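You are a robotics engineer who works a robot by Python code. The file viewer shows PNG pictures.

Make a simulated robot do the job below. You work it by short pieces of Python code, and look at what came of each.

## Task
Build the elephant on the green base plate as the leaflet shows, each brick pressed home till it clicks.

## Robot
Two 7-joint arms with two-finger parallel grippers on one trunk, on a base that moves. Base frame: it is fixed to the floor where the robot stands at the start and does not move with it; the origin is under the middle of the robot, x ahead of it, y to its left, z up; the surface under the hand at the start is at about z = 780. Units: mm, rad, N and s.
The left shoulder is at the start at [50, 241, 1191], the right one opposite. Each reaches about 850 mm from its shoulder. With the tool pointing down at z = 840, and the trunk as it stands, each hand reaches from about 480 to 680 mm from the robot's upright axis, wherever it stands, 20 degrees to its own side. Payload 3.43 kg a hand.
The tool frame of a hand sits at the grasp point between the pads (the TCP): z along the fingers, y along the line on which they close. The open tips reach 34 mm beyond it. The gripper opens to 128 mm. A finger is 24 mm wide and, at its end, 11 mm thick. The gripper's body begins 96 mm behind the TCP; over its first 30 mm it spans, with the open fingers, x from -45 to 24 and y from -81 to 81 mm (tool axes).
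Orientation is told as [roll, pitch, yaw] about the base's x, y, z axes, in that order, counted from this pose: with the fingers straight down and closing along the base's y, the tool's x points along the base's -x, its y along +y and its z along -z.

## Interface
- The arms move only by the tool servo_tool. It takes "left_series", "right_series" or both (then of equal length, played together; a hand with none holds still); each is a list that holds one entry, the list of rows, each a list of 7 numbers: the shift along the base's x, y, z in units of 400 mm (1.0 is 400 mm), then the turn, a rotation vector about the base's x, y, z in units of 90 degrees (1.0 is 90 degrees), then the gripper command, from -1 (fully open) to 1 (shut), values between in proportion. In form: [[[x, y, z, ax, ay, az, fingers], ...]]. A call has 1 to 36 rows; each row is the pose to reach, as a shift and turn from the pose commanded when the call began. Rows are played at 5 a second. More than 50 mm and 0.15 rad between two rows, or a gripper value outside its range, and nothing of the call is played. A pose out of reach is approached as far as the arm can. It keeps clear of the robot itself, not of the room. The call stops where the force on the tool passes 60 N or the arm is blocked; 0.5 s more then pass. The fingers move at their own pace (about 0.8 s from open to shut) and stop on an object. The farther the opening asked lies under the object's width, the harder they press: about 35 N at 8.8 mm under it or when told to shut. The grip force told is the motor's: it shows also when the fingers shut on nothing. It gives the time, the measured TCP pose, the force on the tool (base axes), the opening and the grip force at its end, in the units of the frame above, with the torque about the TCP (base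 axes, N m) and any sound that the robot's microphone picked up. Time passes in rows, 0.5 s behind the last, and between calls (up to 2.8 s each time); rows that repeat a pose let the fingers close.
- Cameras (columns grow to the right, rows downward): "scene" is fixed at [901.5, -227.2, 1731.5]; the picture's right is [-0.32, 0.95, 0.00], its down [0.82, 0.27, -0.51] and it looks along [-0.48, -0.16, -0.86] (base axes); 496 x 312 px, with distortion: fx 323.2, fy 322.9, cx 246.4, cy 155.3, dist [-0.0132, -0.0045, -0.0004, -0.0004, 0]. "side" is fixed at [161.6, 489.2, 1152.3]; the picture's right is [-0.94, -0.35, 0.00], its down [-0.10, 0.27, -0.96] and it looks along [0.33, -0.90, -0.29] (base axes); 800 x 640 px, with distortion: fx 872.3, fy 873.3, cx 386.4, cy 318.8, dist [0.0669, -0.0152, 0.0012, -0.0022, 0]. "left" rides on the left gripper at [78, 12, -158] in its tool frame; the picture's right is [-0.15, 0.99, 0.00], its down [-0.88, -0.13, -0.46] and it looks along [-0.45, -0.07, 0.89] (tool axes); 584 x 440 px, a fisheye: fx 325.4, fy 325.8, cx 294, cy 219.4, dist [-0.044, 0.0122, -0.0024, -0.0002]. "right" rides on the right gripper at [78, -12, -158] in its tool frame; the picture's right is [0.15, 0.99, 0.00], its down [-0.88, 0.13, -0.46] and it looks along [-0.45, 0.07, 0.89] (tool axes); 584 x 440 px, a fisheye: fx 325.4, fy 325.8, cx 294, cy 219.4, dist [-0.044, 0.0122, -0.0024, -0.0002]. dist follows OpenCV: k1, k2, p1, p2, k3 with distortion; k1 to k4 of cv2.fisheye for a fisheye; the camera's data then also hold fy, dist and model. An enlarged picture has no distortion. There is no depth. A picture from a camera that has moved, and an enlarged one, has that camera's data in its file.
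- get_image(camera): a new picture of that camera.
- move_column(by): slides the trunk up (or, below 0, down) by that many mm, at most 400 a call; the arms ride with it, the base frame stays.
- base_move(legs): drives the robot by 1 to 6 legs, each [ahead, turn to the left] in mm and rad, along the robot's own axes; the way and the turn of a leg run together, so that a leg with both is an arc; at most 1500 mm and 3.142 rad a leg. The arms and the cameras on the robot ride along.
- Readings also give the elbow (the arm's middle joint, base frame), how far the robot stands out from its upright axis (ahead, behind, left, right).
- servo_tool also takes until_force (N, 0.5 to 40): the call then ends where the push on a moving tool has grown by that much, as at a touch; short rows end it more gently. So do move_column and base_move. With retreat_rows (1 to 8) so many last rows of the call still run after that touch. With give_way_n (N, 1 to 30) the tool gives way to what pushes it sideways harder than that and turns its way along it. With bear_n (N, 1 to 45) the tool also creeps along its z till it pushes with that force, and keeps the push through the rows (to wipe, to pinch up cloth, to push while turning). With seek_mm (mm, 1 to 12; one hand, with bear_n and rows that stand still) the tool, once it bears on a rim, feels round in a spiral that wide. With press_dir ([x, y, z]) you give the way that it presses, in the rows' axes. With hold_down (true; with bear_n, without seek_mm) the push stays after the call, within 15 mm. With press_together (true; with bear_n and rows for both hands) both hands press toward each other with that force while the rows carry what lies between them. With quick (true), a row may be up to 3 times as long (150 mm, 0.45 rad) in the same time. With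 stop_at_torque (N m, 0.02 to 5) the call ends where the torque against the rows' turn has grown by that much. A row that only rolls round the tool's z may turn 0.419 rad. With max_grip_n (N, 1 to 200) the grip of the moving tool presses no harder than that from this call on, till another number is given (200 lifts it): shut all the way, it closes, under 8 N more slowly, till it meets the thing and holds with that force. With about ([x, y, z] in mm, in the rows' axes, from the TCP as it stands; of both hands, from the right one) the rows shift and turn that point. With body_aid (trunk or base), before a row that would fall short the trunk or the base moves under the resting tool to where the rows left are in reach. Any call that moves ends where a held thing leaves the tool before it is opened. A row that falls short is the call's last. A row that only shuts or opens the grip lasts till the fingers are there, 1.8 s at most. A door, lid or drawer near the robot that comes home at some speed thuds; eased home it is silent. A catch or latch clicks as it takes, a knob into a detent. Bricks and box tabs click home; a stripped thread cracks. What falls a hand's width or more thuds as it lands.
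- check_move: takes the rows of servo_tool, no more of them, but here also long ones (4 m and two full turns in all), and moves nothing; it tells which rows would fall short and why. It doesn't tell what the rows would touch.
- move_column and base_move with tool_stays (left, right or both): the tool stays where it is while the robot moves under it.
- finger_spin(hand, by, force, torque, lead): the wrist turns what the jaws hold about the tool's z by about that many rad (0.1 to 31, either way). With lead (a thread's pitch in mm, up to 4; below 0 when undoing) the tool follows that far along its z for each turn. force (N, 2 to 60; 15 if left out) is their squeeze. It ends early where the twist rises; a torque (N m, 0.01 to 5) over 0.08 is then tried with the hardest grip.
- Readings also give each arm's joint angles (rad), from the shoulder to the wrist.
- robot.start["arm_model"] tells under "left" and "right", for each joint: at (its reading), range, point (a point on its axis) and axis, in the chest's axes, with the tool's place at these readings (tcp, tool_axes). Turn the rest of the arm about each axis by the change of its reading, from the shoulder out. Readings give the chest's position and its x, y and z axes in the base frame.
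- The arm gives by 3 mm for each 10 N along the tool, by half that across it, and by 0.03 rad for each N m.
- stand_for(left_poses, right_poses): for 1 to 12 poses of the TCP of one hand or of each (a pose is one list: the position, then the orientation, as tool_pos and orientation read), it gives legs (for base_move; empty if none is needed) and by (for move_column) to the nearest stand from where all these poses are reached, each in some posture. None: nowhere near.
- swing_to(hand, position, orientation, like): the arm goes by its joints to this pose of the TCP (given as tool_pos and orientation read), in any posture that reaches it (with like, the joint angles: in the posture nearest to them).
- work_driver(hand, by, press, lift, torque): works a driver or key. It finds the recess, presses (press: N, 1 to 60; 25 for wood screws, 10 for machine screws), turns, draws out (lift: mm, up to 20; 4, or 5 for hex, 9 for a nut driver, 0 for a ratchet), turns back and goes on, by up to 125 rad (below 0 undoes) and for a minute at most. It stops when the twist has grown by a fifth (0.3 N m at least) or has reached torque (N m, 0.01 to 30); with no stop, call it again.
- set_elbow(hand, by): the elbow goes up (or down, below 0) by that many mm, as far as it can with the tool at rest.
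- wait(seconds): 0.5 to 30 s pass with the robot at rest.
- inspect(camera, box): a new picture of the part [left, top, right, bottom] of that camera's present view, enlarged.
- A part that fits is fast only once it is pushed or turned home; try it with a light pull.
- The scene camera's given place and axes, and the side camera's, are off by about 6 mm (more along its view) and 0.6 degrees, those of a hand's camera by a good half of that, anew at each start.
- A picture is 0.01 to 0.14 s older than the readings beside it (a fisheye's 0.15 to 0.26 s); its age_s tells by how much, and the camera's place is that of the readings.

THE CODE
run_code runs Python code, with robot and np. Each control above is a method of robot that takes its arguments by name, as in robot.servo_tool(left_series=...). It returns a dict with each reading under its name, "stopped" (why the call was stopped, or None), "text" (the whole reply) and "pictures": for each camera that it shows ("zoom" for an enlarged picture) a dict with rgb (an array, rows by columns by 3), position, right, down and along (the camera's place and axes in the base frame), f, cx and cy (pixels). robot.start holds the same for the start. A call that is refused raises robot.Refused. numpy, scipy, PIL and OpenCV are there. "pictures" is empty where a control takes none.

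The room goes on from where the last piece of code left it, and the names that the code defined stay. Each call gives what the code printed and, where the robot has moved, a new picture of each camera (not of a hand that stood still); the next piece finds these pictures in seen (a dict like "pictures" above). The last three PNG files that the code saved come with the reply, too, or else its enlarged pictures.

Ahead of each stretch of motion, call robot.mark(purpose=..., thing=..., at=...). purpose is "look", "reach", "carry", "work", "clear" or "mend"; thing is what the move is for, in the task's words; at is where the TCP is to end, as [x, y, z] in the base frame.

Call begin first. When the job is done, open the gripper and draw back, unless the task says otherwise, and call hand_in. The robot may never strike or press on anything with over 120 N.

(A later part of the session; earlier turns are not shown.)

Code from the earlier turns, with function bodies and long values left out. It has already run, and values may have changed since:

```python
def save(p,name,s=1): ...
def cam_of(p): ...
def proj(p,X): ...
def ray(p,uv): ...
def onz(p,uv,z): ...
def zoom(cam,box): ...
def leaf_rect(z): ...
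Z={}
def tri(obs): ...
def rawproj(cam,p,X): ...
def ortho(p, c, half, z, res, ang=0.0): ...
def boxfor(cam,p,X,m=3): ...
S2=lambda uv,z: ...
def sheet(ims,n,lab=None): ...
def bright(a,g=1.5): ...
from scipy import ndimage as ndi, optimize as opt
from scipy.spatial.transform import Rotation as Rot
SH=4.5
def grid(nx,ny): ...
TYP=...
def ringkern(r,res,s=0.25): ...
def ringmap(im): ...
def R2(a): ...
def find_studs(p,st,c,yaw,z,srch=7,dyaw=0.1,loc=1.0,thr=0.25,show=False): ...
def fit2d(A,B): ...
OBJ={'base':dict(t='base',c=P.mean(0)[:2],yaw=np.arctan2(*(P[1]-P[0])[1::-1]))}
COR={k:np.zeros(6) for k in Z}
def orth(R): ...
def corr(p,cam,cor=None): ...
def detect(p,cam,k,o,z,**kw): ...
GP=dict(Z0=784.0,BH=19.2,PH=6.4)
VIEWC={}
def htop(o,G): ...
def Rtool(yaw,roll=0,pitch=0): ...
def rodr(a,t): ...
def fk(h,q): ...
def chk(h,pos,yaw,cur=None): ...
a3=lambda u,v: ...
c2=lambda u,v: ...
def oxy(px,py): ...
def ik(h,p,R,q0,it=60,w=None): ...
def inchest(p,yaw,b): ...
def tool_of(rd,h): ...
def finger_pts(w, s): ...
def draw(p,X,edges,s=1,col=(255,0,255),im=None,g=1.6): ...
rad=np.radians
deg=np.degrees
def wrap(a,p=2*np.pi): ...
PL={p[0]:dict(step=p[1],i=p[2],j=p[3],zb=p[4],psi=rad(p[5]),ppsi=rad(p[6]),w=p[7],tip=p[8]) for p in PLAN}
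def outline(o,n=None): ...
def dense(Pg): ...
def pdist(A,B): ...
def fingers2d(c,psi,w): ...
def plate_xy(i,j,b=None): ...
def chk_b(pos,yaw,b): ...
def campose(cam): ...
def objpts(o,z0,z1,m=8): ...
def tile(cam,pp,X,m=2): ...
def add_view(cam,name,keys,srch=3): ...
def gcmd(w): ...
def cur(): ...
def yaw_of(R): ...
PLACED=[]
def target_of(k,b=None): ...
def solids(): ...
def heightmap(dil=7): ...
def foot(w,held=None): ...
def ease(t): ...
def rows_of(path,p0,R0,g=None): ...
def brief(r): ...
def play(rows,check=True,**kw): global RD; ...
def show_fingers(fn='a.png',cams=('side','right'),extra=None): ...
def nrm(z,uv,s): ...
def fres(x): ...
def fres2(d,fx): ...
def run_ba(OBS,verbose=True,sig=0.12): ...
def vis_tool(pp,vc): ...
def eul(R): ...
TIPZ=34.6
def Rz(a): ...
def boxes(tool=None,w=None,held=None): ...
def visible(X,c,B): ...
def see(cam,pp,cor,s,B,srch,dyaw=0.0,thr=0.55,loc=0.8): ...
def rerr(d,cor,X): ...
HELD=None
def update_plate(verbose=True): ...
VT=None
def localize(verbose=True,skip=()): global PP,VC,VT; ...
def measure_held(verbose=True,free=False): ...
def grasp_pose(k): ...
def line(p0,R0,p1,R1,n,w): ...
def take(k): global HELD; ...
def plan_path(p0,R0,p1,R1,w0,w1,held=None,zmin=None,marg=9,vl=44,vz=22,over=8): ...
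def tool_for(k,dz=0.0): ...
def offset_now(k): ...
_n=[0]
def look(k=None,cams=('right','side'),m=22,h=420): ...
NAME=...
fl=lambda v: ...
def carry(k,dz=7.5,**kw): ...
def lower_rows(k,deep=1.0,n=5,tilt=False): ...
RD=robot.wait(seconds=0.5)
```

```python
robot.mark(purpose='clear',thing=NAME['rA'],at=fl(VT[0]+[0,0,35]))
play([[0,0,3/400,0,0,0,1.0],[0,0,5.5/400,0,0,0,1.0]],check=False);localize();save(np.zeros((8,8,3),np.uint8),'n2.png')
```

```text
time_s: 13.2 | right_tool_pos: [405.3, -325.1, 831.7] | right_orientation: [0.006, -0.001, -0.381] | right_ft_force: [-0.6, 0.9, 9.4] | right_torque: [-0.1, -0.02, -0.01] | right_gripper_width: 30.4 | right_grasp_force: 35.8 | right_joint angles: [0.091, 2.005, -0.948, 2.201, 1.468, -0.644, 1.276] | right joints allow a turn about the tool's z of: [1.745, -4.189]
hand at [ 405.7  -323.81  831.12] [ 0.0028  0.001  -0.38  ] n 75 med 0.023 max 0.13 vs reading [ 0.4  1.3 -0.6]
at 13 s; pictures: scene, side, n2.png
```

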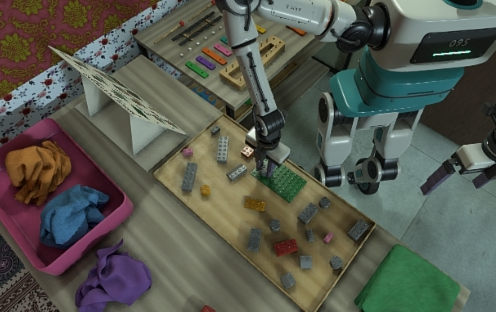

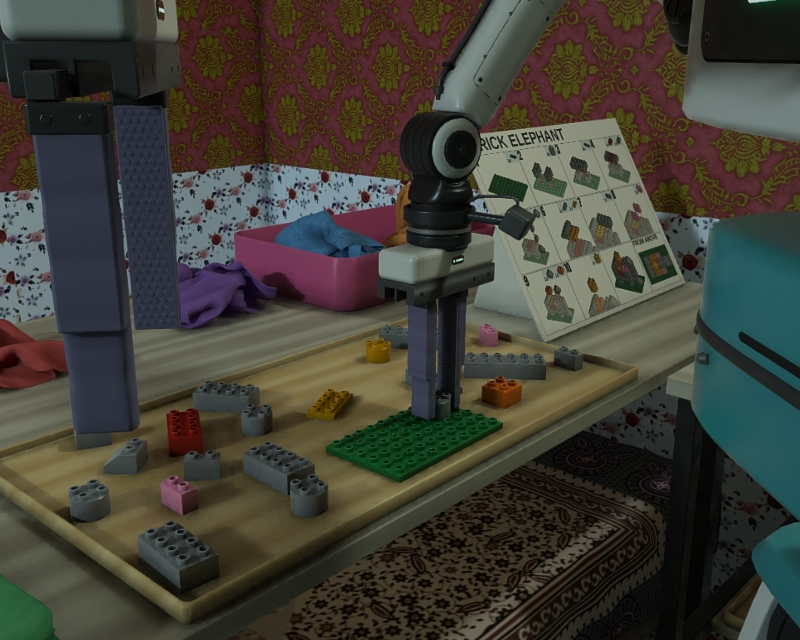

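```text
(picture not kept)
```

```python
def release(k,F=None,dw=11):
    global HELD
    F=RD['right_ft_force'][2] if F is None else F
    up=max(0,F*0.32-0.2)/400;w=PL[k]['w']+dw
    robot.mark(purpose='clear',thing=NAME[k],at=fl(VT[0]))
    rows=([[0,0,up*0.6,0,0,0,1.0]] if up>4/400 else [])+[[0,0,up,0,0,0,1.0],[0,0,up,0,0,0,gcmd(w)]]
    play(rows,check=False);HELD=None;PLACED.append(k);update_plate();localize()
def reach(k,dw=13,dz=0.0,**kw):
    p0,R0=VT;p1,R1=grasp_pose(k);p1=p1+[0,0,dz];w0=RD['right_gripper_width']
    path=plan_path(p0,R0,p1,R1,w0,PL[k]['w']+dw,None,**kw)
    robot.mark(purpose='reach',thing=NAME[k],at=fl(grasp_pose(k)[0]))
    print('rows',len(path),'top',round(max(q[0][2] for q in path)))
    play(rows_of(path,p0,R0));localize();grasp_err(k)
def grasp_err(k):
    p1,R1=grasp_pose(k);p,R=VT;print('grasp error in tool axes',(R1.T@(p-p1)).round(2),'deg',deg(R1.T@Rot.from_matrix(R@R1.T).as_rotvec()).round(2),'tips over floor',round(p[2]-TIPZ-GP['Z0'],2))
for k in('rB','rC','rD'): PL[k]['tip']=7.5
release('rA');reach('rB',over=14);look(dict(OBJ['rB'],z=GP['Z0']))
```

```text
time_s: 14.1 | right_tool_pos: [405.6, -323.3, 831.4] | right_orientation: [0.006, -0.001, -0.381] | right_ft_force: [-0.3, 1.2, 1.1] | right_torque: [0.03, -0.01, -0.02] | right_gripper_width: 43.2 | right_grasp_force: 0.0 | right_joint angles: [0.089, 2.004, -0.949, 2.203, 1.463, -0.642, 1.281] | right joints allow a turn about the tool's z of: [1.745, -4.189]
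plate moved [0.05 0.02] 0.009 n 88 med 0.023 max 0.16
hand at [ 405.7  -323.77  830.3 ] [ 0.0029  0.0013 -0.3798] n 74 med 0.019 max 0.15 vs reading [ 0.1 -0.5 -1.1]
rows 14 top 872
time_s: 17.3 | right_tool_pos: [570.7, -242.4, 828.4] | right_orientation: [-0.002, 0.003, 0.249] | right_ft_force: [1.4, -0.7, -0.1] | right_torque: [0.03, 0.01, 0.04] | right_gripper_width: 45.4 | right_grasp_force: 0.0 | right_joint angles: [0.344, 1.161, -0.422, 1.658, 1.183, -1.56, 0.45] | right joints allow a turn about the tool's z of: [2.793, -3.491]
hand at [ 570.48 -241.54  829.07] [-0.0033  0.0032  0.2495] n 39 med 0.014 max 0.16 vs reading [-0.2  0.9  0.7]
grasp error in tool axes [-0.44  0.02 -1.8 ] deg [0.19 0.18 0.16] tips over floor 9.3
at 17 s; pictures: scene, right, side, v4.png
```

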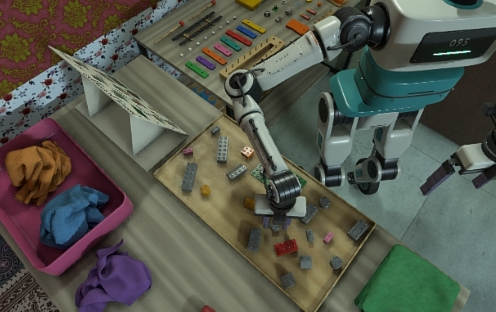

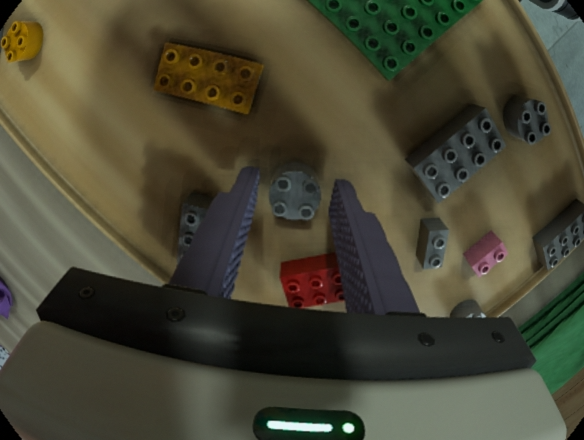

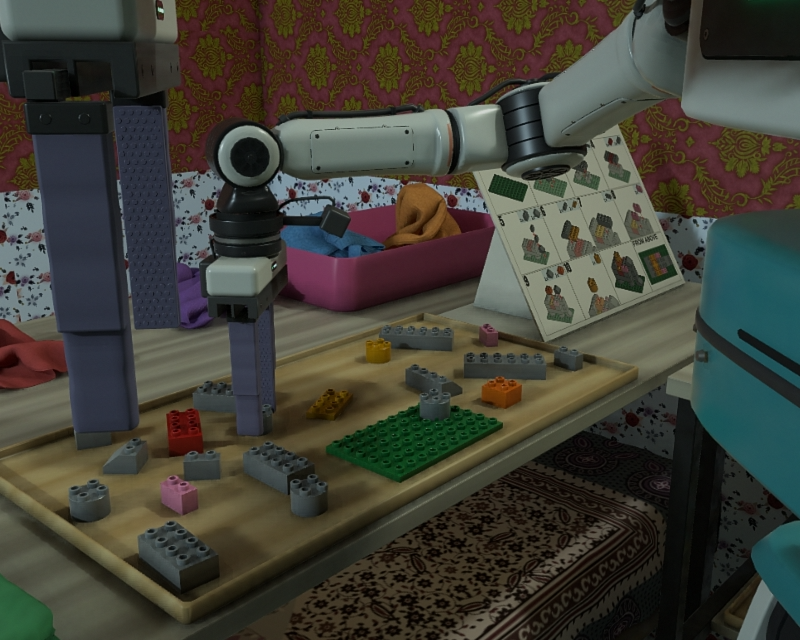

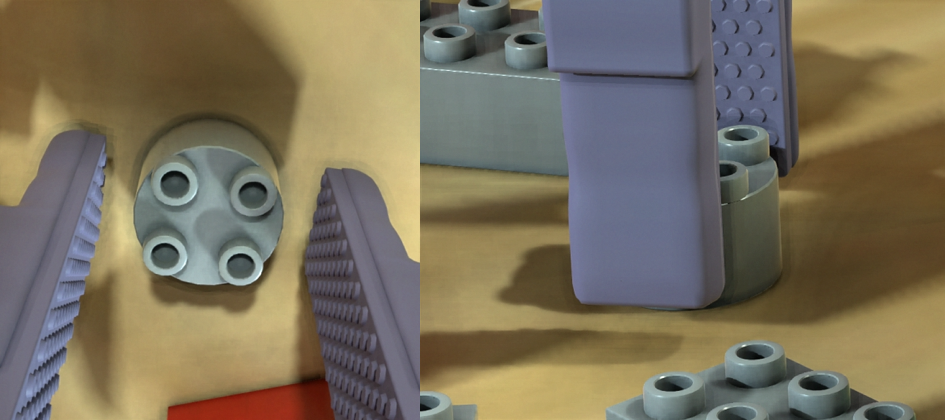

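```python
def measure_held(verbose=True,free=False):
    p,R=VT;pb=p+R@HELD['p'];Rb=R@HELD['R'];s=dict(t=HELD['t'],c=pb[:2],yaw=np.arctan2(Rb[1,0],Rb[0,0]),z=pb[2])
    B=boxes(VT,RD['right_gripper_width'],HELD);D=[]
    for cam in('right','side','scene'):
        cor=COR[cam]+(VC if cam=='right' else 0)
        d=see(cam,PP if cam=='right' else Z[cam],cor,s,B,3,dyaw=0.12 if cam=='right' else 0,thr=0.6)
        if d: d['cor']=cor;D.append(d)
        if d and cam=='right' and len(d['idx'])>1:
            t,th,_=fit2d(d['loc'][:,:2],d['Xo'][:,:2]);s.update(c=t,yaw=th)
    sg=np.array([3,3,0.25,0.0015,0.0015,0.1])*(np.array([1,1,10,30,30,1]) if free else 1)
    def pose(x): x=x*sg;return pb+x[:3],Rot.from_rotvec(x[3:]).as_matrix()@Rb
    def f(x):
        q,Q=pose(x);return np.concatenate([rerr(d,d['cor'],d['loc']@Q.T+q)*(1 if d['cam']=='right' else 0.7) for d in D]+[x*0.07])
    r=opt.least_squares(f,np.zeros(6));r=opt.least_squares(f,r.x,loss='cauchy',f_scale=0.15);q,Q=pose(r.x)
    HELD['p']=R.T@(q-p);HELD['R']=R.T@Q
    if verbose: print('held change',(r.x*sg)[:3].round(2),deg((r.x*sg)[3:]).round(2),[(d['cam'],len(d['idx'])) for d in D],'max',np.abs(r.fun[:-6]).max().round(2),'in tool',fl(HELD['p']))
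    return q,Q
def close(k,tol=1.2,xy=False):
    p1,R1=grasp_pose(k);d=p1-VT[0]
    if not xy: d[:2]=0
    if np.linalg.norm(d)<tol: d*=0
    w=RD['right_gripper_width'];r=[float(v) for v in d/400]+[0,0,0]
    play(([r+[gcmd(w-4)]] if d.any() else [])+[r+[1.0]],check=False);take(k)
close('rB');carry('rB',over=12);look('rB')
```

```text
time_s: 18.5 | right_tool_pos: [569.8, -242.2, 826.9] | right_orientation: [-0.002, 0.003, 0.249] | right_ft_force: [0.6, 0.0, 0.7] | right_torque: [0.01, 0.01, 0.03] | right_gripper_width: 30.3 | right_grasp_force: 35.1 | right_joint angles: [0.342, 1.159, -0.424, 1.656, 1.18, -1.557, 0.449] | right joints allow a turn about the tool's z of: [2.793, -3.491]
hand at [ 570.21 -241.5   825.47] [-0.0024  0.0037  0.2497] n 39 med 0.026 max 0.11 vs reading [ 0.4  0.7 -1.4]
held change [-0.18  0.03  0.  ] [ 0.   -0.01  0.13] [('right', 4)] max 0.07 in tool [0.2, 0.0, 40.3]
rows 13 top 877
time_s: 21.5 | right_tool_pos: [375.9, -311.5, 847.4] | right_orientation: [0.0, -0.008, -0.382] | right_ft_force: [-7.2, 0.5, 20.1] | right_torque: [-0.11, -0.14, -0.04] | right_gripper_width: 30.3 | right_grasp_force: 35.1 | right_joint angles: [0.136, 2.066, -1.004, 2.335, 1.365, -0.637, 1.41] | right joints allow a turn about the tool's z of: [1.571, -6.283]
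plate moved [ 0.04 -0.05] 0.024 n 96 med 0.026 max 0.29
hand at [ 375.79 -311.1   847.09] [-0.0034 -0.0045 -0.3828] n 64 med 0.026 max 0.15 vs reading [-0.1  0.4 -0.3]
held change [-1.44  0.65 -0.06] [-0.   -0.01 -0.64] [('right', 4), ('scene', 1)] max 0.79 in tool [1.8, 0.1, 40.3]
brick off target (U,V,z) [ 0.57  2.84 15.17] deg [-0.49  0.06 -0.4 ]
at 21 s; pictures: scene, right, side, v5.png
```

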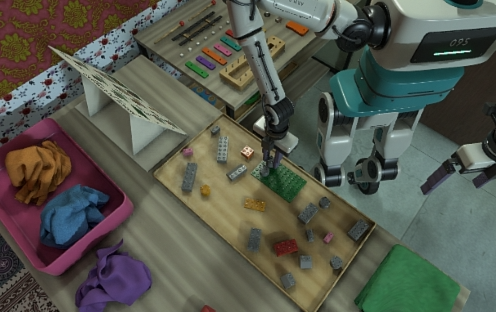

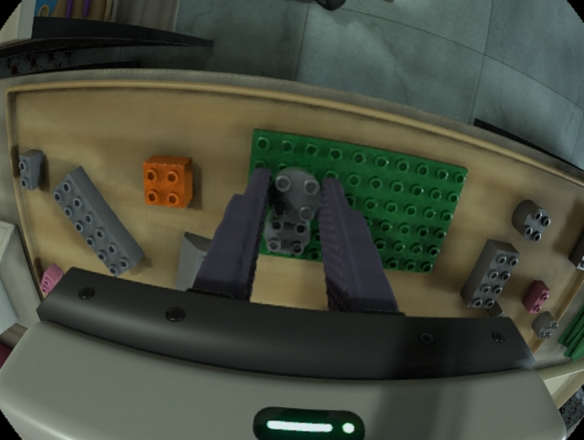

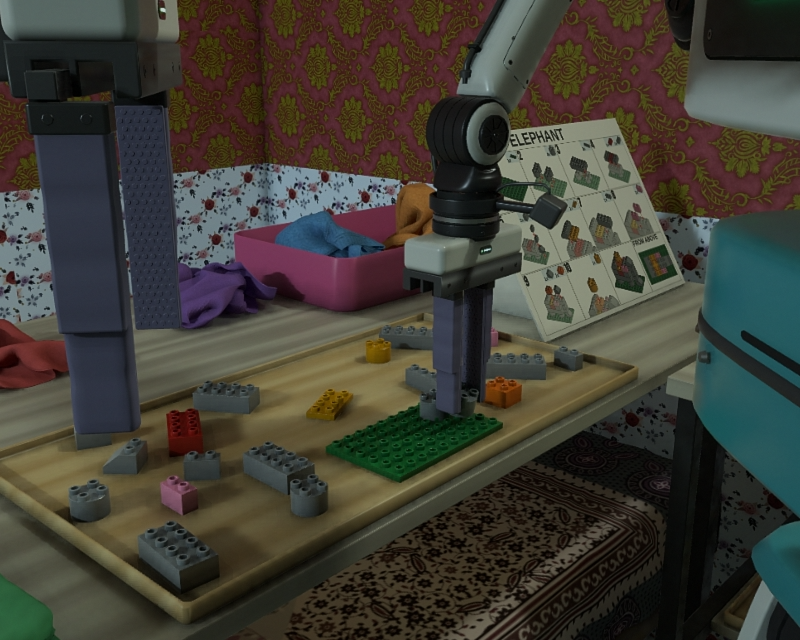

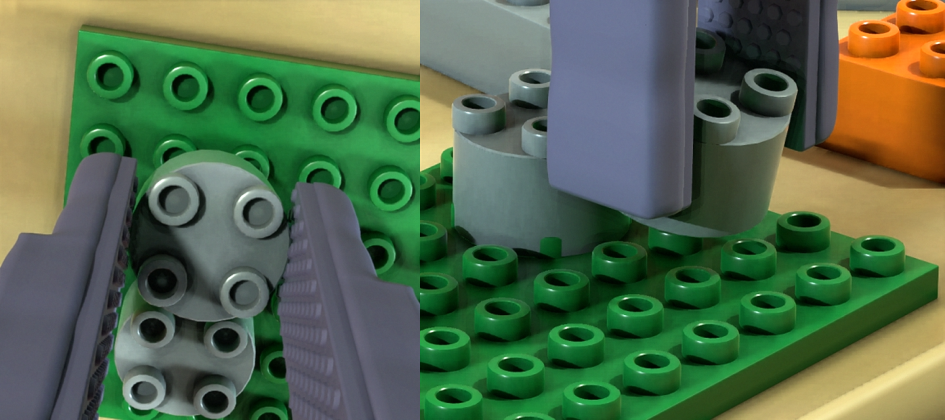

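```python
def in_frame(p,q,Q):
    r=dict(p);r['position']=Q.T@(np.array(p['position'])-q)
    for a in('right','down','along'): r[a]=Q.T@np.array(p[a])
    return r
def see_pose(cam,pp,cor,t,q,Q,B,srch,dyaw=0.0,thr=0.6):
    ty=TYP[t];z=ty['h']+SH;L=np.c_[ty['st'],np.full(len(ty['st']),z)];X=L@Q.T+q
    idx=np.where(visible(X,corr(pp,cam,cor)['position'],B))[0]
    if not len(idx): return None
    m=8+srch;tl=tile(cam,pp,np.concatenate([X[idx]+d for d in([m,m,0],[m,-m,0],[-m,m,0],[-m,-m,0])]),0)
    if tl is None: return None
    tc=in_frame(corr(tl,cam,cor),q,Q);out=find_studs(tc,ty['st'][idx],(0,0),0,z,srch=srch,dyaw=dyaw,thr=thr,loc=0.9)
    if not out: return None
    Xo=np.array([o[1] for o in out]);ii=idx[[o[0] for o in out]]
    return dict(cam=cam,cor=cor,idx=ii,n=(proj(tc,Xo)-[tl['cx'],tl['cy']])/tl['f'],loc=L[ii],R=orth(np.array([tl['right'],tl['down'],tl['along']],float)),c=np.array(tl['position'],float))
def fit_free(t,q,Q,iters=3,srch=3,cams=('right','side','scene','left')):
    PPs={c:(PP if c=='right' else campose(c)) for c in cams}
    for it in range(iters):
        B=boxes(VT,RD['right_gripper_width'],None)
        D=[see_pose(c,PPs[c],COR[c]+(VC if c=='right' else VIEWC['left1'] if c=='left' else 0),t,q,Q,B,srch if it==0 else 1.5) for c in cams];D=[d for d in D if d]
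        sg=np.array([3,3,3,0.2,0.2,0.1]);pose=lambda x:(q+x[:3]*sg[:3],Rot.from_rotvec(x[3:]*sg[3:]).as_matrix()@Q)
        f=lambda x:np.concatenate([rerr(d,d['cor'],d['loc']@pose(x)[1].T+pose(x)[0]) for d in D]+[x*0.05])
        r=opt.least_squares(f,np.zeros(6));r=opt.least_squares(f,r.x,loss='cauchy',f_scale=0.15);q,Q=pose(r.x)
        print([(d['cam'],len(d['idx'])) for d in D],'max',np.abs(r.fun[:-6]).max().round(2))
    return q,Q
def wire(t,q,Q):
    ty=TYP[t];sx,sy=ty['sz'];h=ty['h'];X=[];E=[]
    def loop(Pp):
        n=len(X);X.extend(Pp);E.extend([(n+i,n+(i+1)%len(Pp)) for i in range(len(Pp))])
    a=np.arange(24)*np.pi/12
    base=15.9*np.c_[np.cos(a),np.sin(a)] if t=='round' else (np.array([[-1,-1],[1,-1],[1,1],[-1,1]])*[sx/2-0.1,sy/2-0.1])
    loop([[*b,0] for b in base]);loop([[b[0],max(b[1],0) if t.startswith('slope') else b[1],h] for b in base])
    for s in ty['st']: loop([[s[0]+2.85*np.cos(b),s[1]+2.85*np.sin(b),h+SH] for b in a[::2]])
    return np.array(X)@Q.T+q,E
def overlay(t,q,Q,cams=('right','side'),h=600,m=14):
    ims=[];X,E=wire(t,q,Q)
    for cam in cams:
        z=tile(cam,campose(cam),np.concatenate([X+d for d in([m,m,m],[-m,-m,-m],[m,-m,0],[-m,m,0])]))
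        if z is None: continue
        z=corr(z,cam,COR[cam]+(VC if cam=='right' else VIEWC['left1'] if cam=='left' else 0));ims.append(draw(z,X,E,h/z['rgb'].shape[0],g=1.9))
    _n[0]+=1;save(np.concatenate([i[:h] for i in ims],1),'v%d.png'%_n[0])
p,R=VT;Ua=Rz(OBJ['base']['yaw'])[:,0]
Q=Rot.from_rotvec(-rad(12)*Ua).as_matrix()@R@HELD['R'];top=p+R@HELD['p']+[0,0,23.7]+Rz(OBJ['base']['yaw'])@[0,0.5,0]
q=top-Q@[0,0,23.7]
q,Q=fit_free('round',q,Q,cams=('right','side','scene'))
HELD['p']=R.T@(q-p);HELD['R']=R.T@Q;print(HELD['p']);offset_now('rB');overlay('round',q,Q,cams=('right','side','left'))
```

```text
[('right', 4), ('side', 1), ('scene', 2)] max 0.92
[('right', 4)] max 0.11
[('right', 4)] max 0.14
[-3.75300207 -0.25904543 40.336203  ]
brick off target (U,V,z) [ 0.19 -2.7  15.2 ] deg [-14.05   0.91  -0.42]
at 21 s; pictures: v6.png
```

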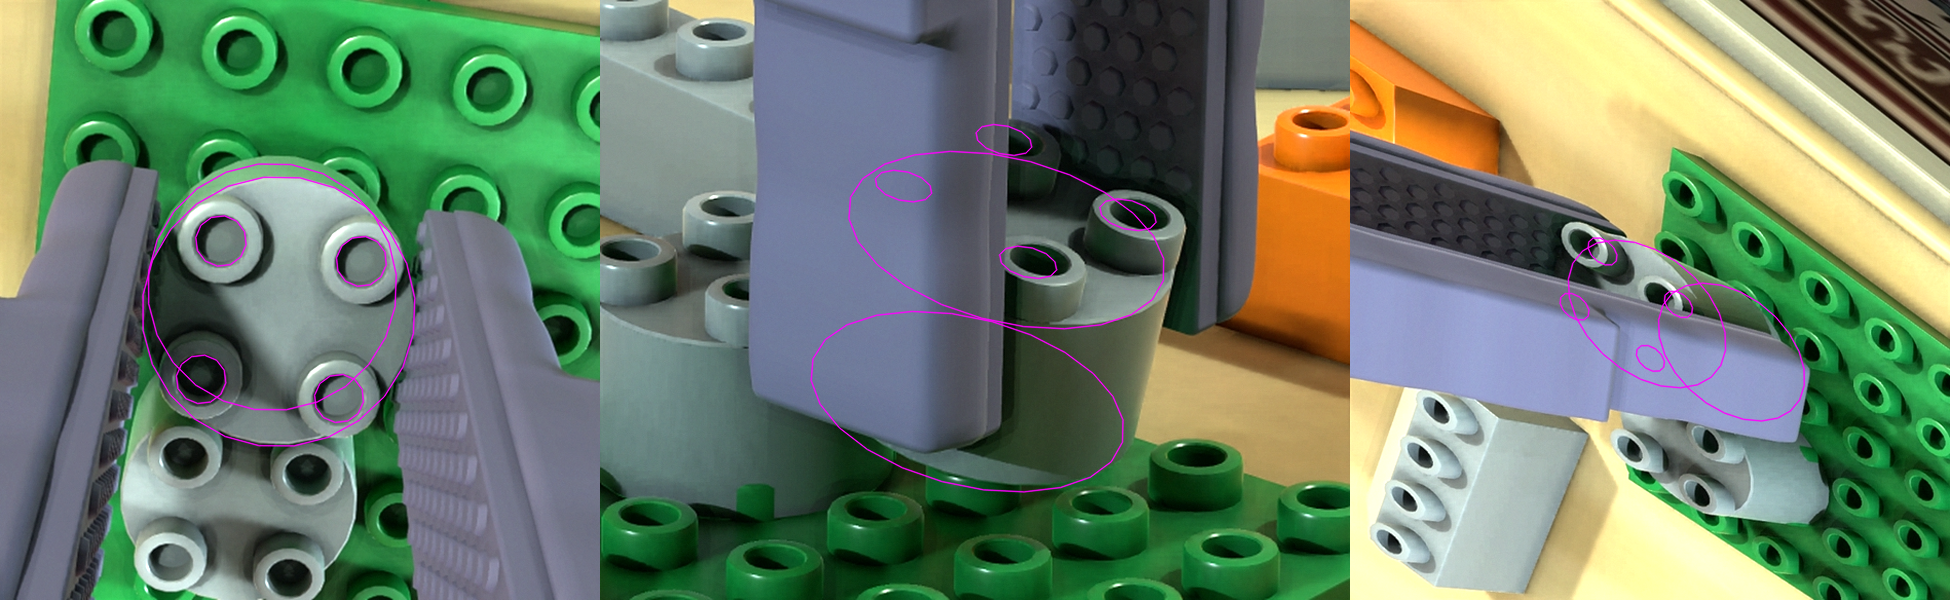

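```python
cpos=corr(PP,'right',COR['right']+VC)['position'];top=q+Q@[0,0,23.7];dv=(cpos-top)/np.linalg.norm(cpos-top)
Q=Rot.from_rotvec(rad(3.5)*Ua).as_matrix()@Q;q=top+2.4*dv-Q@[0,0,23.7]
q,Q=fit_free('round',q,Q,cams=('right','side','scene'),srch=2)
HELD['p']=R.T@(q-p);HELD['R']=R.T@Q;print(HELD['p']);offset_now('rB');overlay('round',q,Q,cams=('right','side','scene'))
print(p,tool_for('rB',7.5)[0])
```

```text
[('right', 4)] max 0.16
[('right', 4)] max 0.13
[('right', 4)] max 0.14
[-3.73547997 -0.42821923 40.37011742]
brick off target (U,V,z) [ 0.02 -2.68 15.17] deg [-14.     1.32  -0.48]
[ 375.78633355 -311.09702704  847.09179579] [ 382.11088137 -314.65969598  839.17290427]
at 21 s; pictures: none, as the robot has not moved
```

```python
X,E=wire('round',q,Q)
zS=corr(tile('side',Z['side'],np.concatenate([X+d for d in([8,8,8],[-8,-8,-8])])),'side')
zR=corr(tile('right',PP,np.concatenate([X+d for d in([6,6,6],[-6,-6,-6])])),'right',COR['right']+VC)
zC=corr(tile('scene',Z['scene'],np.concatenate([X+d for d in([8,8,8],[-8,-8,-8])])),'scene')
save(sheet([draw(zS,X,E,1,g=2.2),draw(zC,X,E,1.6,g=2.2)],2),'m1.png')
L=np.c_[TYP['round']['st'],np.full(4,23.7)];print(proj(zS,L@Q.T+q).round(1),(proj(zC,L@Q.T+q)*1.6+[800,0]).round(1))
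print(visible(L@Q.T+q,zS['position'],boxes(VT,30.3,None)))
```

```text
[[582.  214. ]
 [458.6 273.9]
 [429.  121.9]
 [304.9 180. ]] [[1222.3  135.2]
 [1318.   205.9]
 [1150.5  198.3]
 [1246.6  270. ]]
[ True False False False]
at 21 s; pictures: m1.png
```

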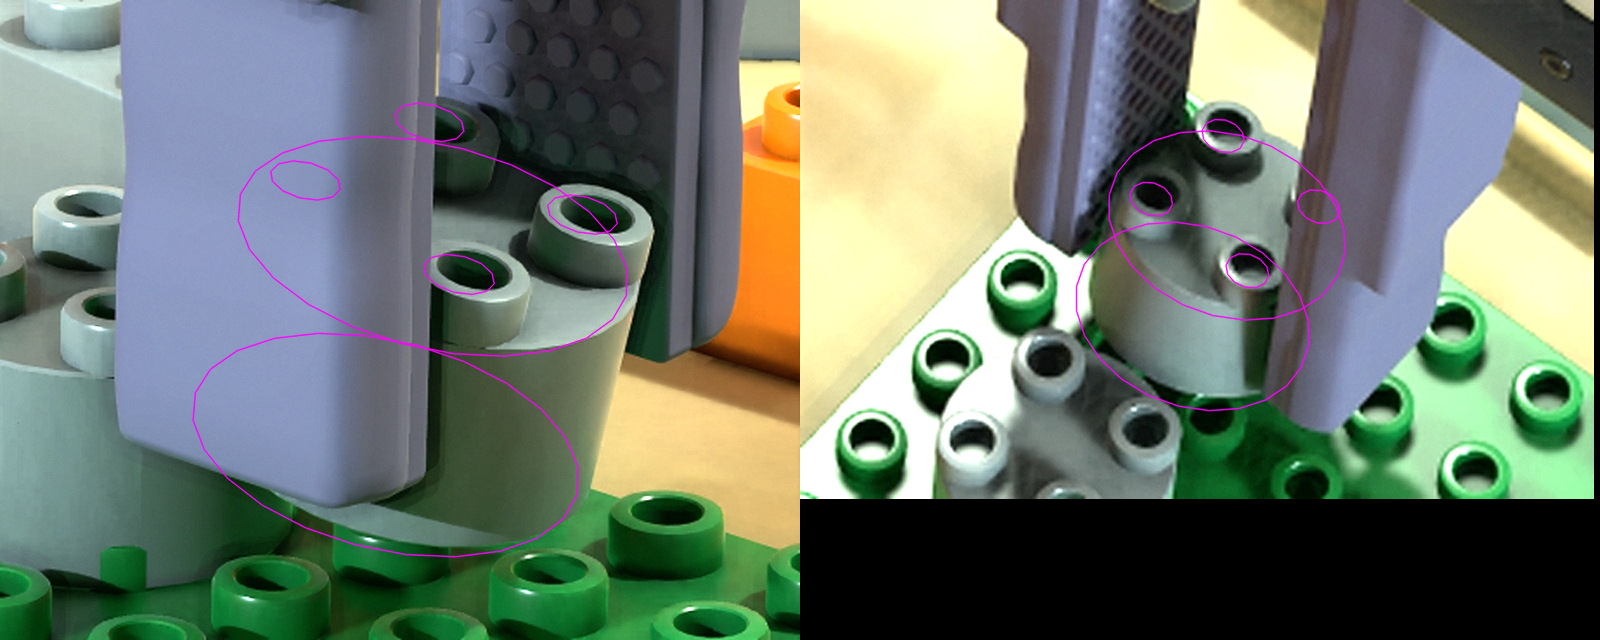

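View /workdir/runs/start0/m1.png

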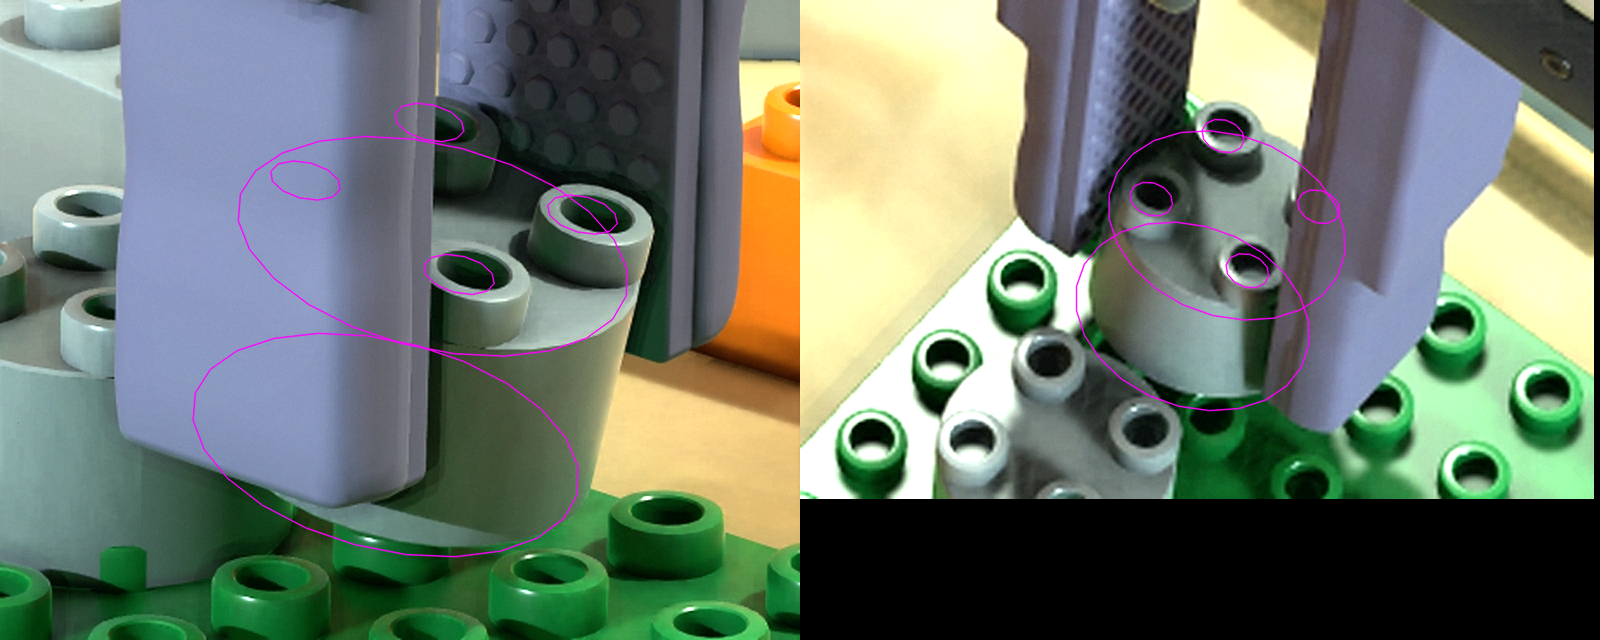

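```python
dR=see_pose('right',PP,COR['right']+VC,'round',q,Q,[],1.5)
man=[(zS,0,(594,211)),(zS,1,(473,269)),(zC,0,((1226-800)/1.6,127/1.6)),(zC,3,((1250-800)/1.6,262/1.6)),(zC,2,((1157-800)/1.6,193/1.6))]
def f(x):
    Qq=Rot.from_rotvec(x[3:]).as_matrix()@Q;X=L@Qq.T+q+x[:3]
    return np.r_[rerr(dR,dR['cor'],X[dR['idx']]),np.concatenate([(proj(z,X[i])[0]-uv)*np.linalg.norm(X[i]-z['position'])/z['f'] for z,i,uv in man])]
r=opt.least_squares(f,np.zeros(6));print(r.fun.round(2));q=q+r.x[:3];Q=Rot.from_rotvec(r.x[3:]).as_matrix()@Q
HELD['p']=R.T@(q-p);HELD['R']=R.T@Q;print(HELD['p']);offset_now('rB');overlay('round',q,Q,cams=('right','side'))
```

```text
[-0.01 -0.28  0.   -0.41 -0.1  -0.21  0.22 -0.25 -0.38 -0.33 -0.47 -0.2
 -0.14  0.23  0.11  0.02 -0.38 -0.23]
[-3.34551614 -0.3832241  39.42362952]
brick off target (U,V,z) [ 0.07 -2.28 16.12] deg [-14.76   1.11  -0.09]
at 21 s; pictures: v8.png
```

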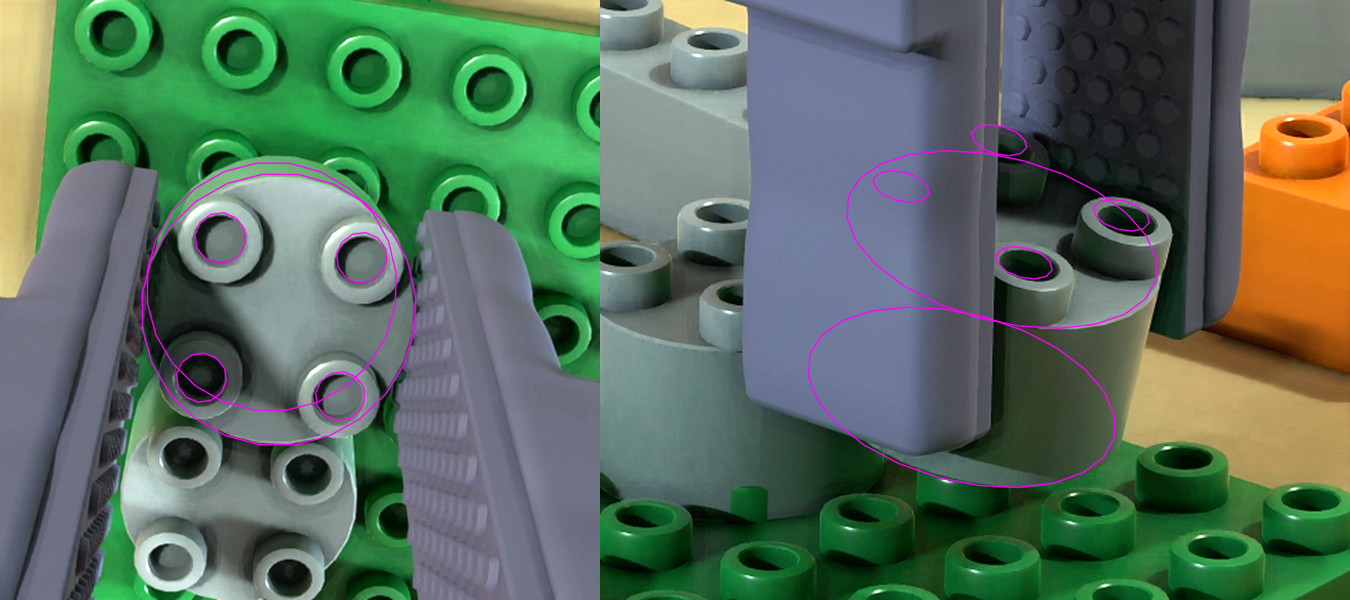

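```python
k='rB';t=target_of(k);Rp=Rz(OBJ['base']['yaw']);p0=VT[0]-np.array([-1.1,0,7.2]);R0=VT[1]
Qn=R0@HELD['R'];rv=Rot.from_matrix(Rz(t['yaw'])@Qn.T).as_rotvec();path=[]
for V,z,s in[(-2.3,14,0),(-2.3,18,0),(0.5,19,0.1),(3.5,18,0.35),(3.8,15,0.65),(3.5,11.5,0.9),(3.2,9,1),(3.0,8,1)]:
    Rr=Rot.from_rotvec(rv*s).as_matrix()@R0;path.append((np.r_[t['c'],t['z']]+Rp@[0,V,z]-Rr@HELD['p'],Rr,30))
print('tip corners over brick bottom',((finger_pts(30.3,1)[:2]+[0,0,0.6]-HELD['p'])@HELD['R'])[:,2])
robot.mark(purpose='mend',thing=NAME[k]+': level it',at=fl(path[-1][0]))
play(rows_of(path,p0,R0,1.0));update_plate();localize();measure_held(free=True);offset_now(k)
overlay('round',VT[0]+VT[1]@HELD['p'],VT[1]@HELD['R'])
```

```text
tip corners over brick bottom [2.74859462 8.75726272]
time_s: 23.3 | right_tool_pos: [379.3, -315.0, 838.9] | right_orientation: [0.017, 0.26, -0.381] | right_ft_force: [-0.4, 0.8, -0.8] | right_torque: [0.01, 0.03, 0.0] | right_gripper_width: 30.3 | right_grasp_force: 34.7 | right_joint angles: [0.159, 1.95, -0.951, 2.084, 1.887, -0.846, 0.904] | right joints allow a turn about the tool's z of: [2.793, -3.84]
plate moved [ 1.08 -1.11] 0.202 n 88 med 0.019 max 0.4
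hand at [ 380.05 -314.22  838.84] [ 0.0156  0.2598 -0.3795] n 59 med 0.027 max 0.13 vs reading [ 0.7  0.8 -0.1]
held change [-0.26  0.32 -0.13] [ 0.47 -0.35 -0.77] [('right', 4), ('side', 1)] max 0.08 in tool [-3.0, -0.2, 39.6]
brick off target (U,V,z) [0.39 4.96 8.18] deg [ 0.23 -0.53 -1.  ]
at 23 s; pictures: scene, right, side, v9.png
```

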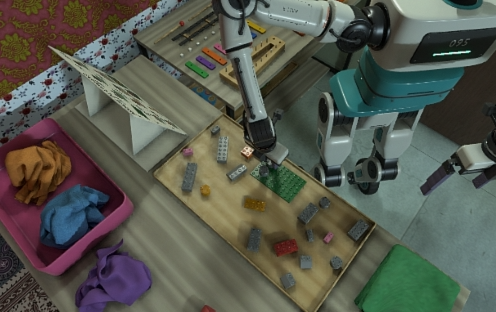

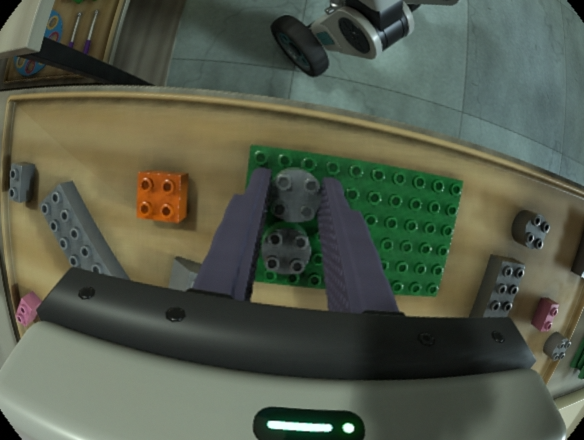

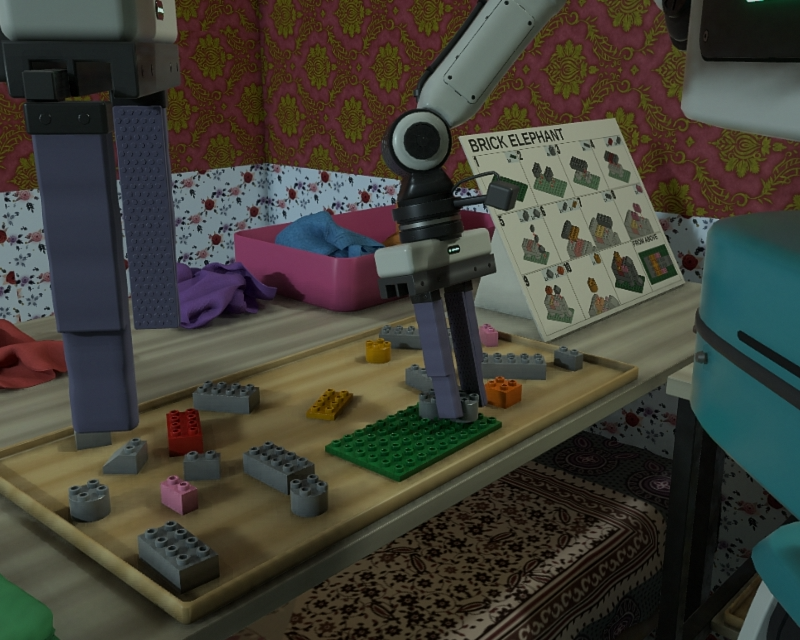

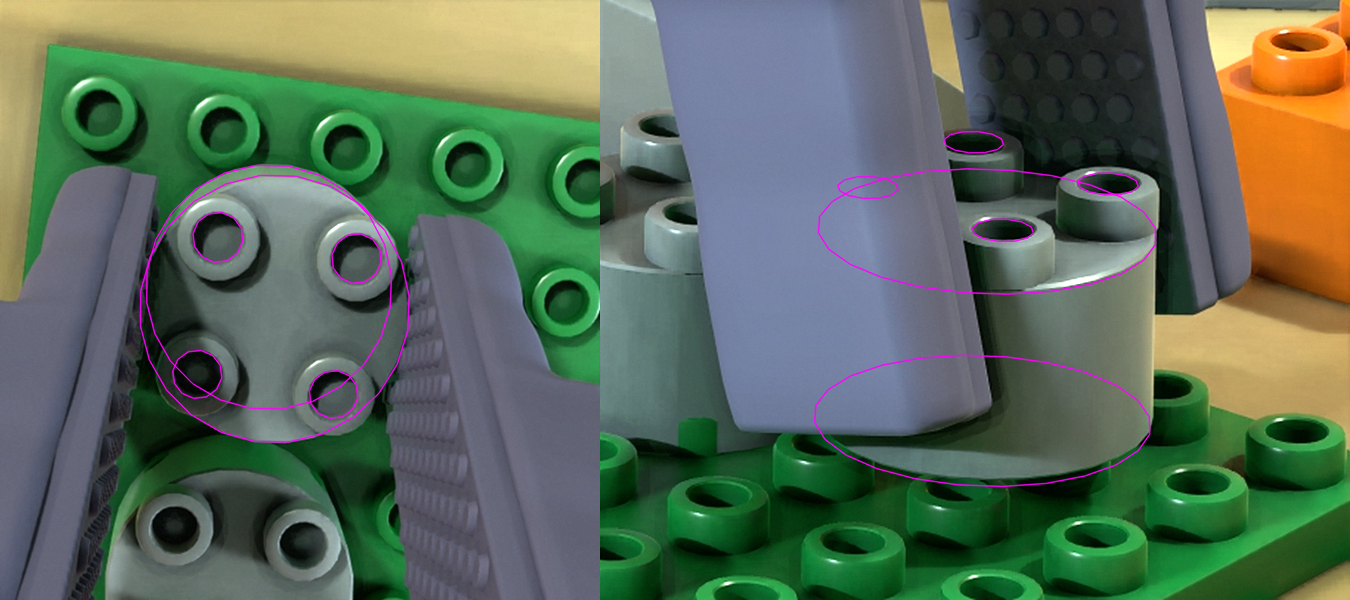

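```python
LOG=[]
def lower(k,deep=0.5,F=8,n=6,top=5.8,off=(0,0),tilt=False):
    p0,R0=VT;Rb=R0@HELD['R'];t=target_of(k)
    rv=Rot.from_matrix(Rz(t['yaw'])@Rb.T).as_rotvec()
    if not tilt: rv[:2]=0
    R1=Rot.from_rotvec(rv).as_matrix()@R0;p1=np.r_[t['c']+R2(OBJ['base']['yaw'])@off,t['z']]-R1@HELD['p']
    h=p0[2]-p1[2];top=min(top,h);d=np.linalg.norm((p1-p0)[:2]);path=[]
    if d>1.5: path.append((np.r_[p0[:2]+(p1-p0)[:2]*0.65,p1[2]+top+(h-top)*0.65],Rot.from_rotvec(rv*0.65).as_matrix()@R0,0))
    path+=[(np.r_[p1[:2],p1[2]+z],R1,0) for z in[top+(h-top)*0.3]+list(np.linspace(top,-deep,n-1))]
    play(rows_of(path,p0,R0,1.0),until_force=F);update_plate();localize();measure_held()
    Rp=Rz(OBJ['base']['yaw']);e=Rp.T@(VT[0]-p1);LOG.append((k,Rp.T@(p1-p0),e));print('asked UV',(Rp.T@(p1-p0))[:2].round(2),'missed by',e[:2].round(2))
    return offset_now(k)
robot.mark(purpose='mend',thing=NAME['rB']+': set it on its studs',at=fl(tool_for('rB',3)[0]))
lower('rB');look('rB')
```

```text
time_s: 25.3 | right_tool_pos: [386.1, -317.7, 832.4] | right_orientation: [0.013, 0.257, -0.366] | right_ft_force: [0.1, 0.9, 0.3] | right_torque: [-0.06, 0.04, 0.01] | right_gripper_width: 30.3 | right_grasp_force: 35.1 | right_joint angles: [0.152, 1.925, -0.942, 2.056, 1.878, -0.86, 0.887] | right joints allow a turn about the tool's z of: [2.793, -3.84] | stopped in row 7 (right hand): the force on the tool changed by as much as was asked; the commanded pose now lies on the row's line, as far along as the tool got
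plate moved [-0.27 -0.41] 0.039 n 85 med 0.039 max 0.33
hand at [ 384.75 -317.    832.69] [ 0.0122  0.2627 -0.3657] n 61 med 0.054 max 0.28 vs reading [-1.3  0.7  0.3]
held change [-0.04 -0.01  0.41] [-0.    0.01  0.04] [('right', 4), ('side', 1)] max 0.1 in tool [-2.9, -0.2, 39.3]
asked UV [-0.27 -4.97] missed by [-0.58 -0.42]
brick off target (U,V,z) [-0.22 -0.34  2.45] deg [ 0.41 -0.33 -0.15]
at 25 s; pictures: scene, right, side, v10.png
```

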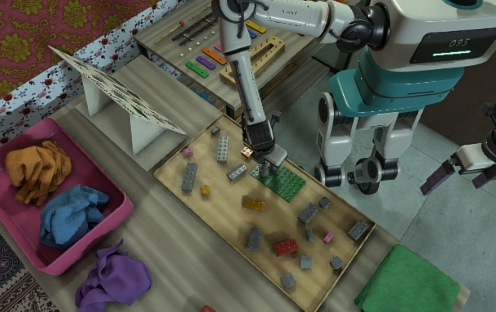

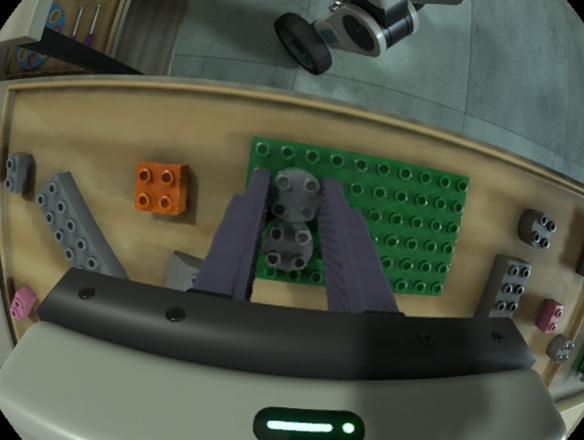

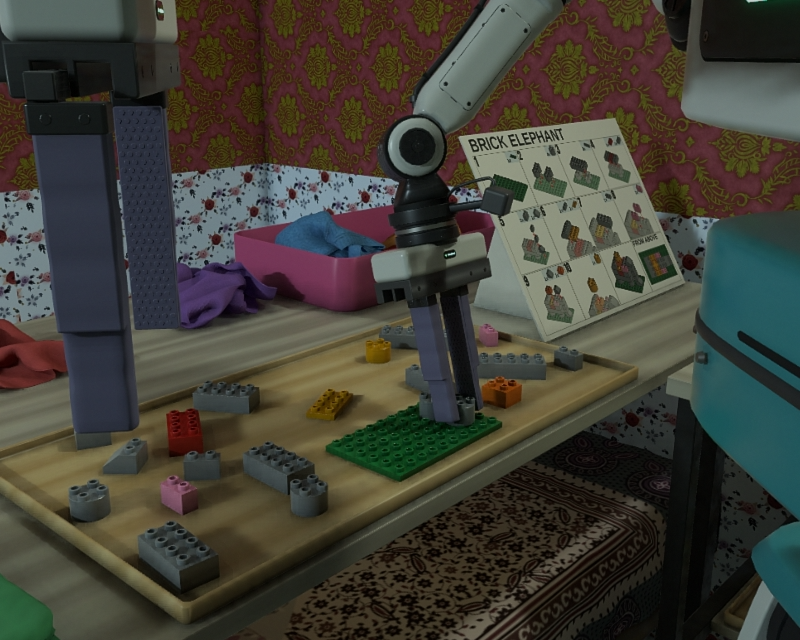

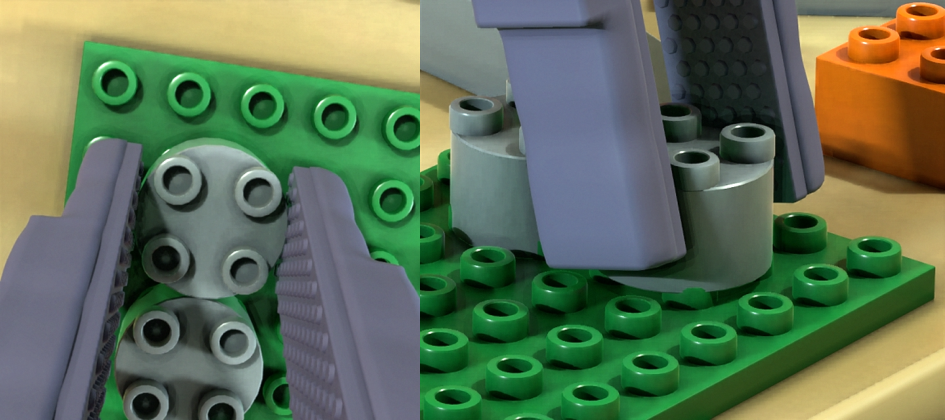

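```python
k='rB';t=target_of(k);p0,R0=VT;R1=Rtool(OBJ['base']['yaw']-np.pi/2);tip0=p0+R0@[0,0,TIPZ];tip1=np.r_[t['c'],t['z']+2.6+7.5]
rv=Rot.from_matrix(R1@R0.T).as_rotvec();path=[(p0,R0,41)]
for s in(0.25,0.7,1.0):
    Rr=Rot.from_rotvec(rv*s).as_matrix()@R0;path.append((tip0+(tip1-tip0)*s-Rr@[0,0,TIPZ],Rr,41))
rows=rows_of(path,p0,R0);rows.append(rows[-1][:6]+[1.0])
robot.mark(purpose='mend',thing=NAME[k]+': grip it upright',at=fl(path[-1][0]))
play(rows);HELD['R']=R1.T@Rz(t['yaw']);HELD['p']=np.array([0,0,42.1]);update_plate();localize()
HELD['p']=VT[1].T@(np.r_[t['c'],t['z']+2.6]-VT[0]);HELD['R']=VT[1].T@Rz(t['yaw']);measure_held(free=True);offset_now(k);look(k)
```

```text
time_s: 27.5 | right_tool_pos: [377.4, -315.1, 839.6] | right_orientation: [0.005, -0.001, -0.37] | right_ft_force: [0.3, -0.6, 0.4] | right_torque: [0.04, 0.0, 0.0] | right_gripper_width: 29.9 | right_grasp_force: 34.7 | right_joint angles: [0.101, 2.056, -1.0, 2.316, 1.353, -0.609, 1.4] | right joints allow a turn about the tool's z of: [1.571, -6.283]
plate moved [-0.02 -0.27] 0.051 n 92 med 0.05 max 0.33
hand at [ 377.43 -314.16  837.48] [ 0.0022 -0.0006 -0.3723] n 63 med 0.03 max 0.19 vs reading [ 0.   0.9 -2.1]
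held change [ 0.11 -0.12  0.05] [1.3  0.26 0.2 ] [('right', 4), ('side', 1), ('scene', 2)] max 0.19 in tool [-0.2, 0.3, 43.3]
brick off target (U,V,z) [ 0.2  -0.03  2.65] deg [ 0.72 -1.11  0.15]
at 28 s; pictures: scene, right, side, v11.png
```

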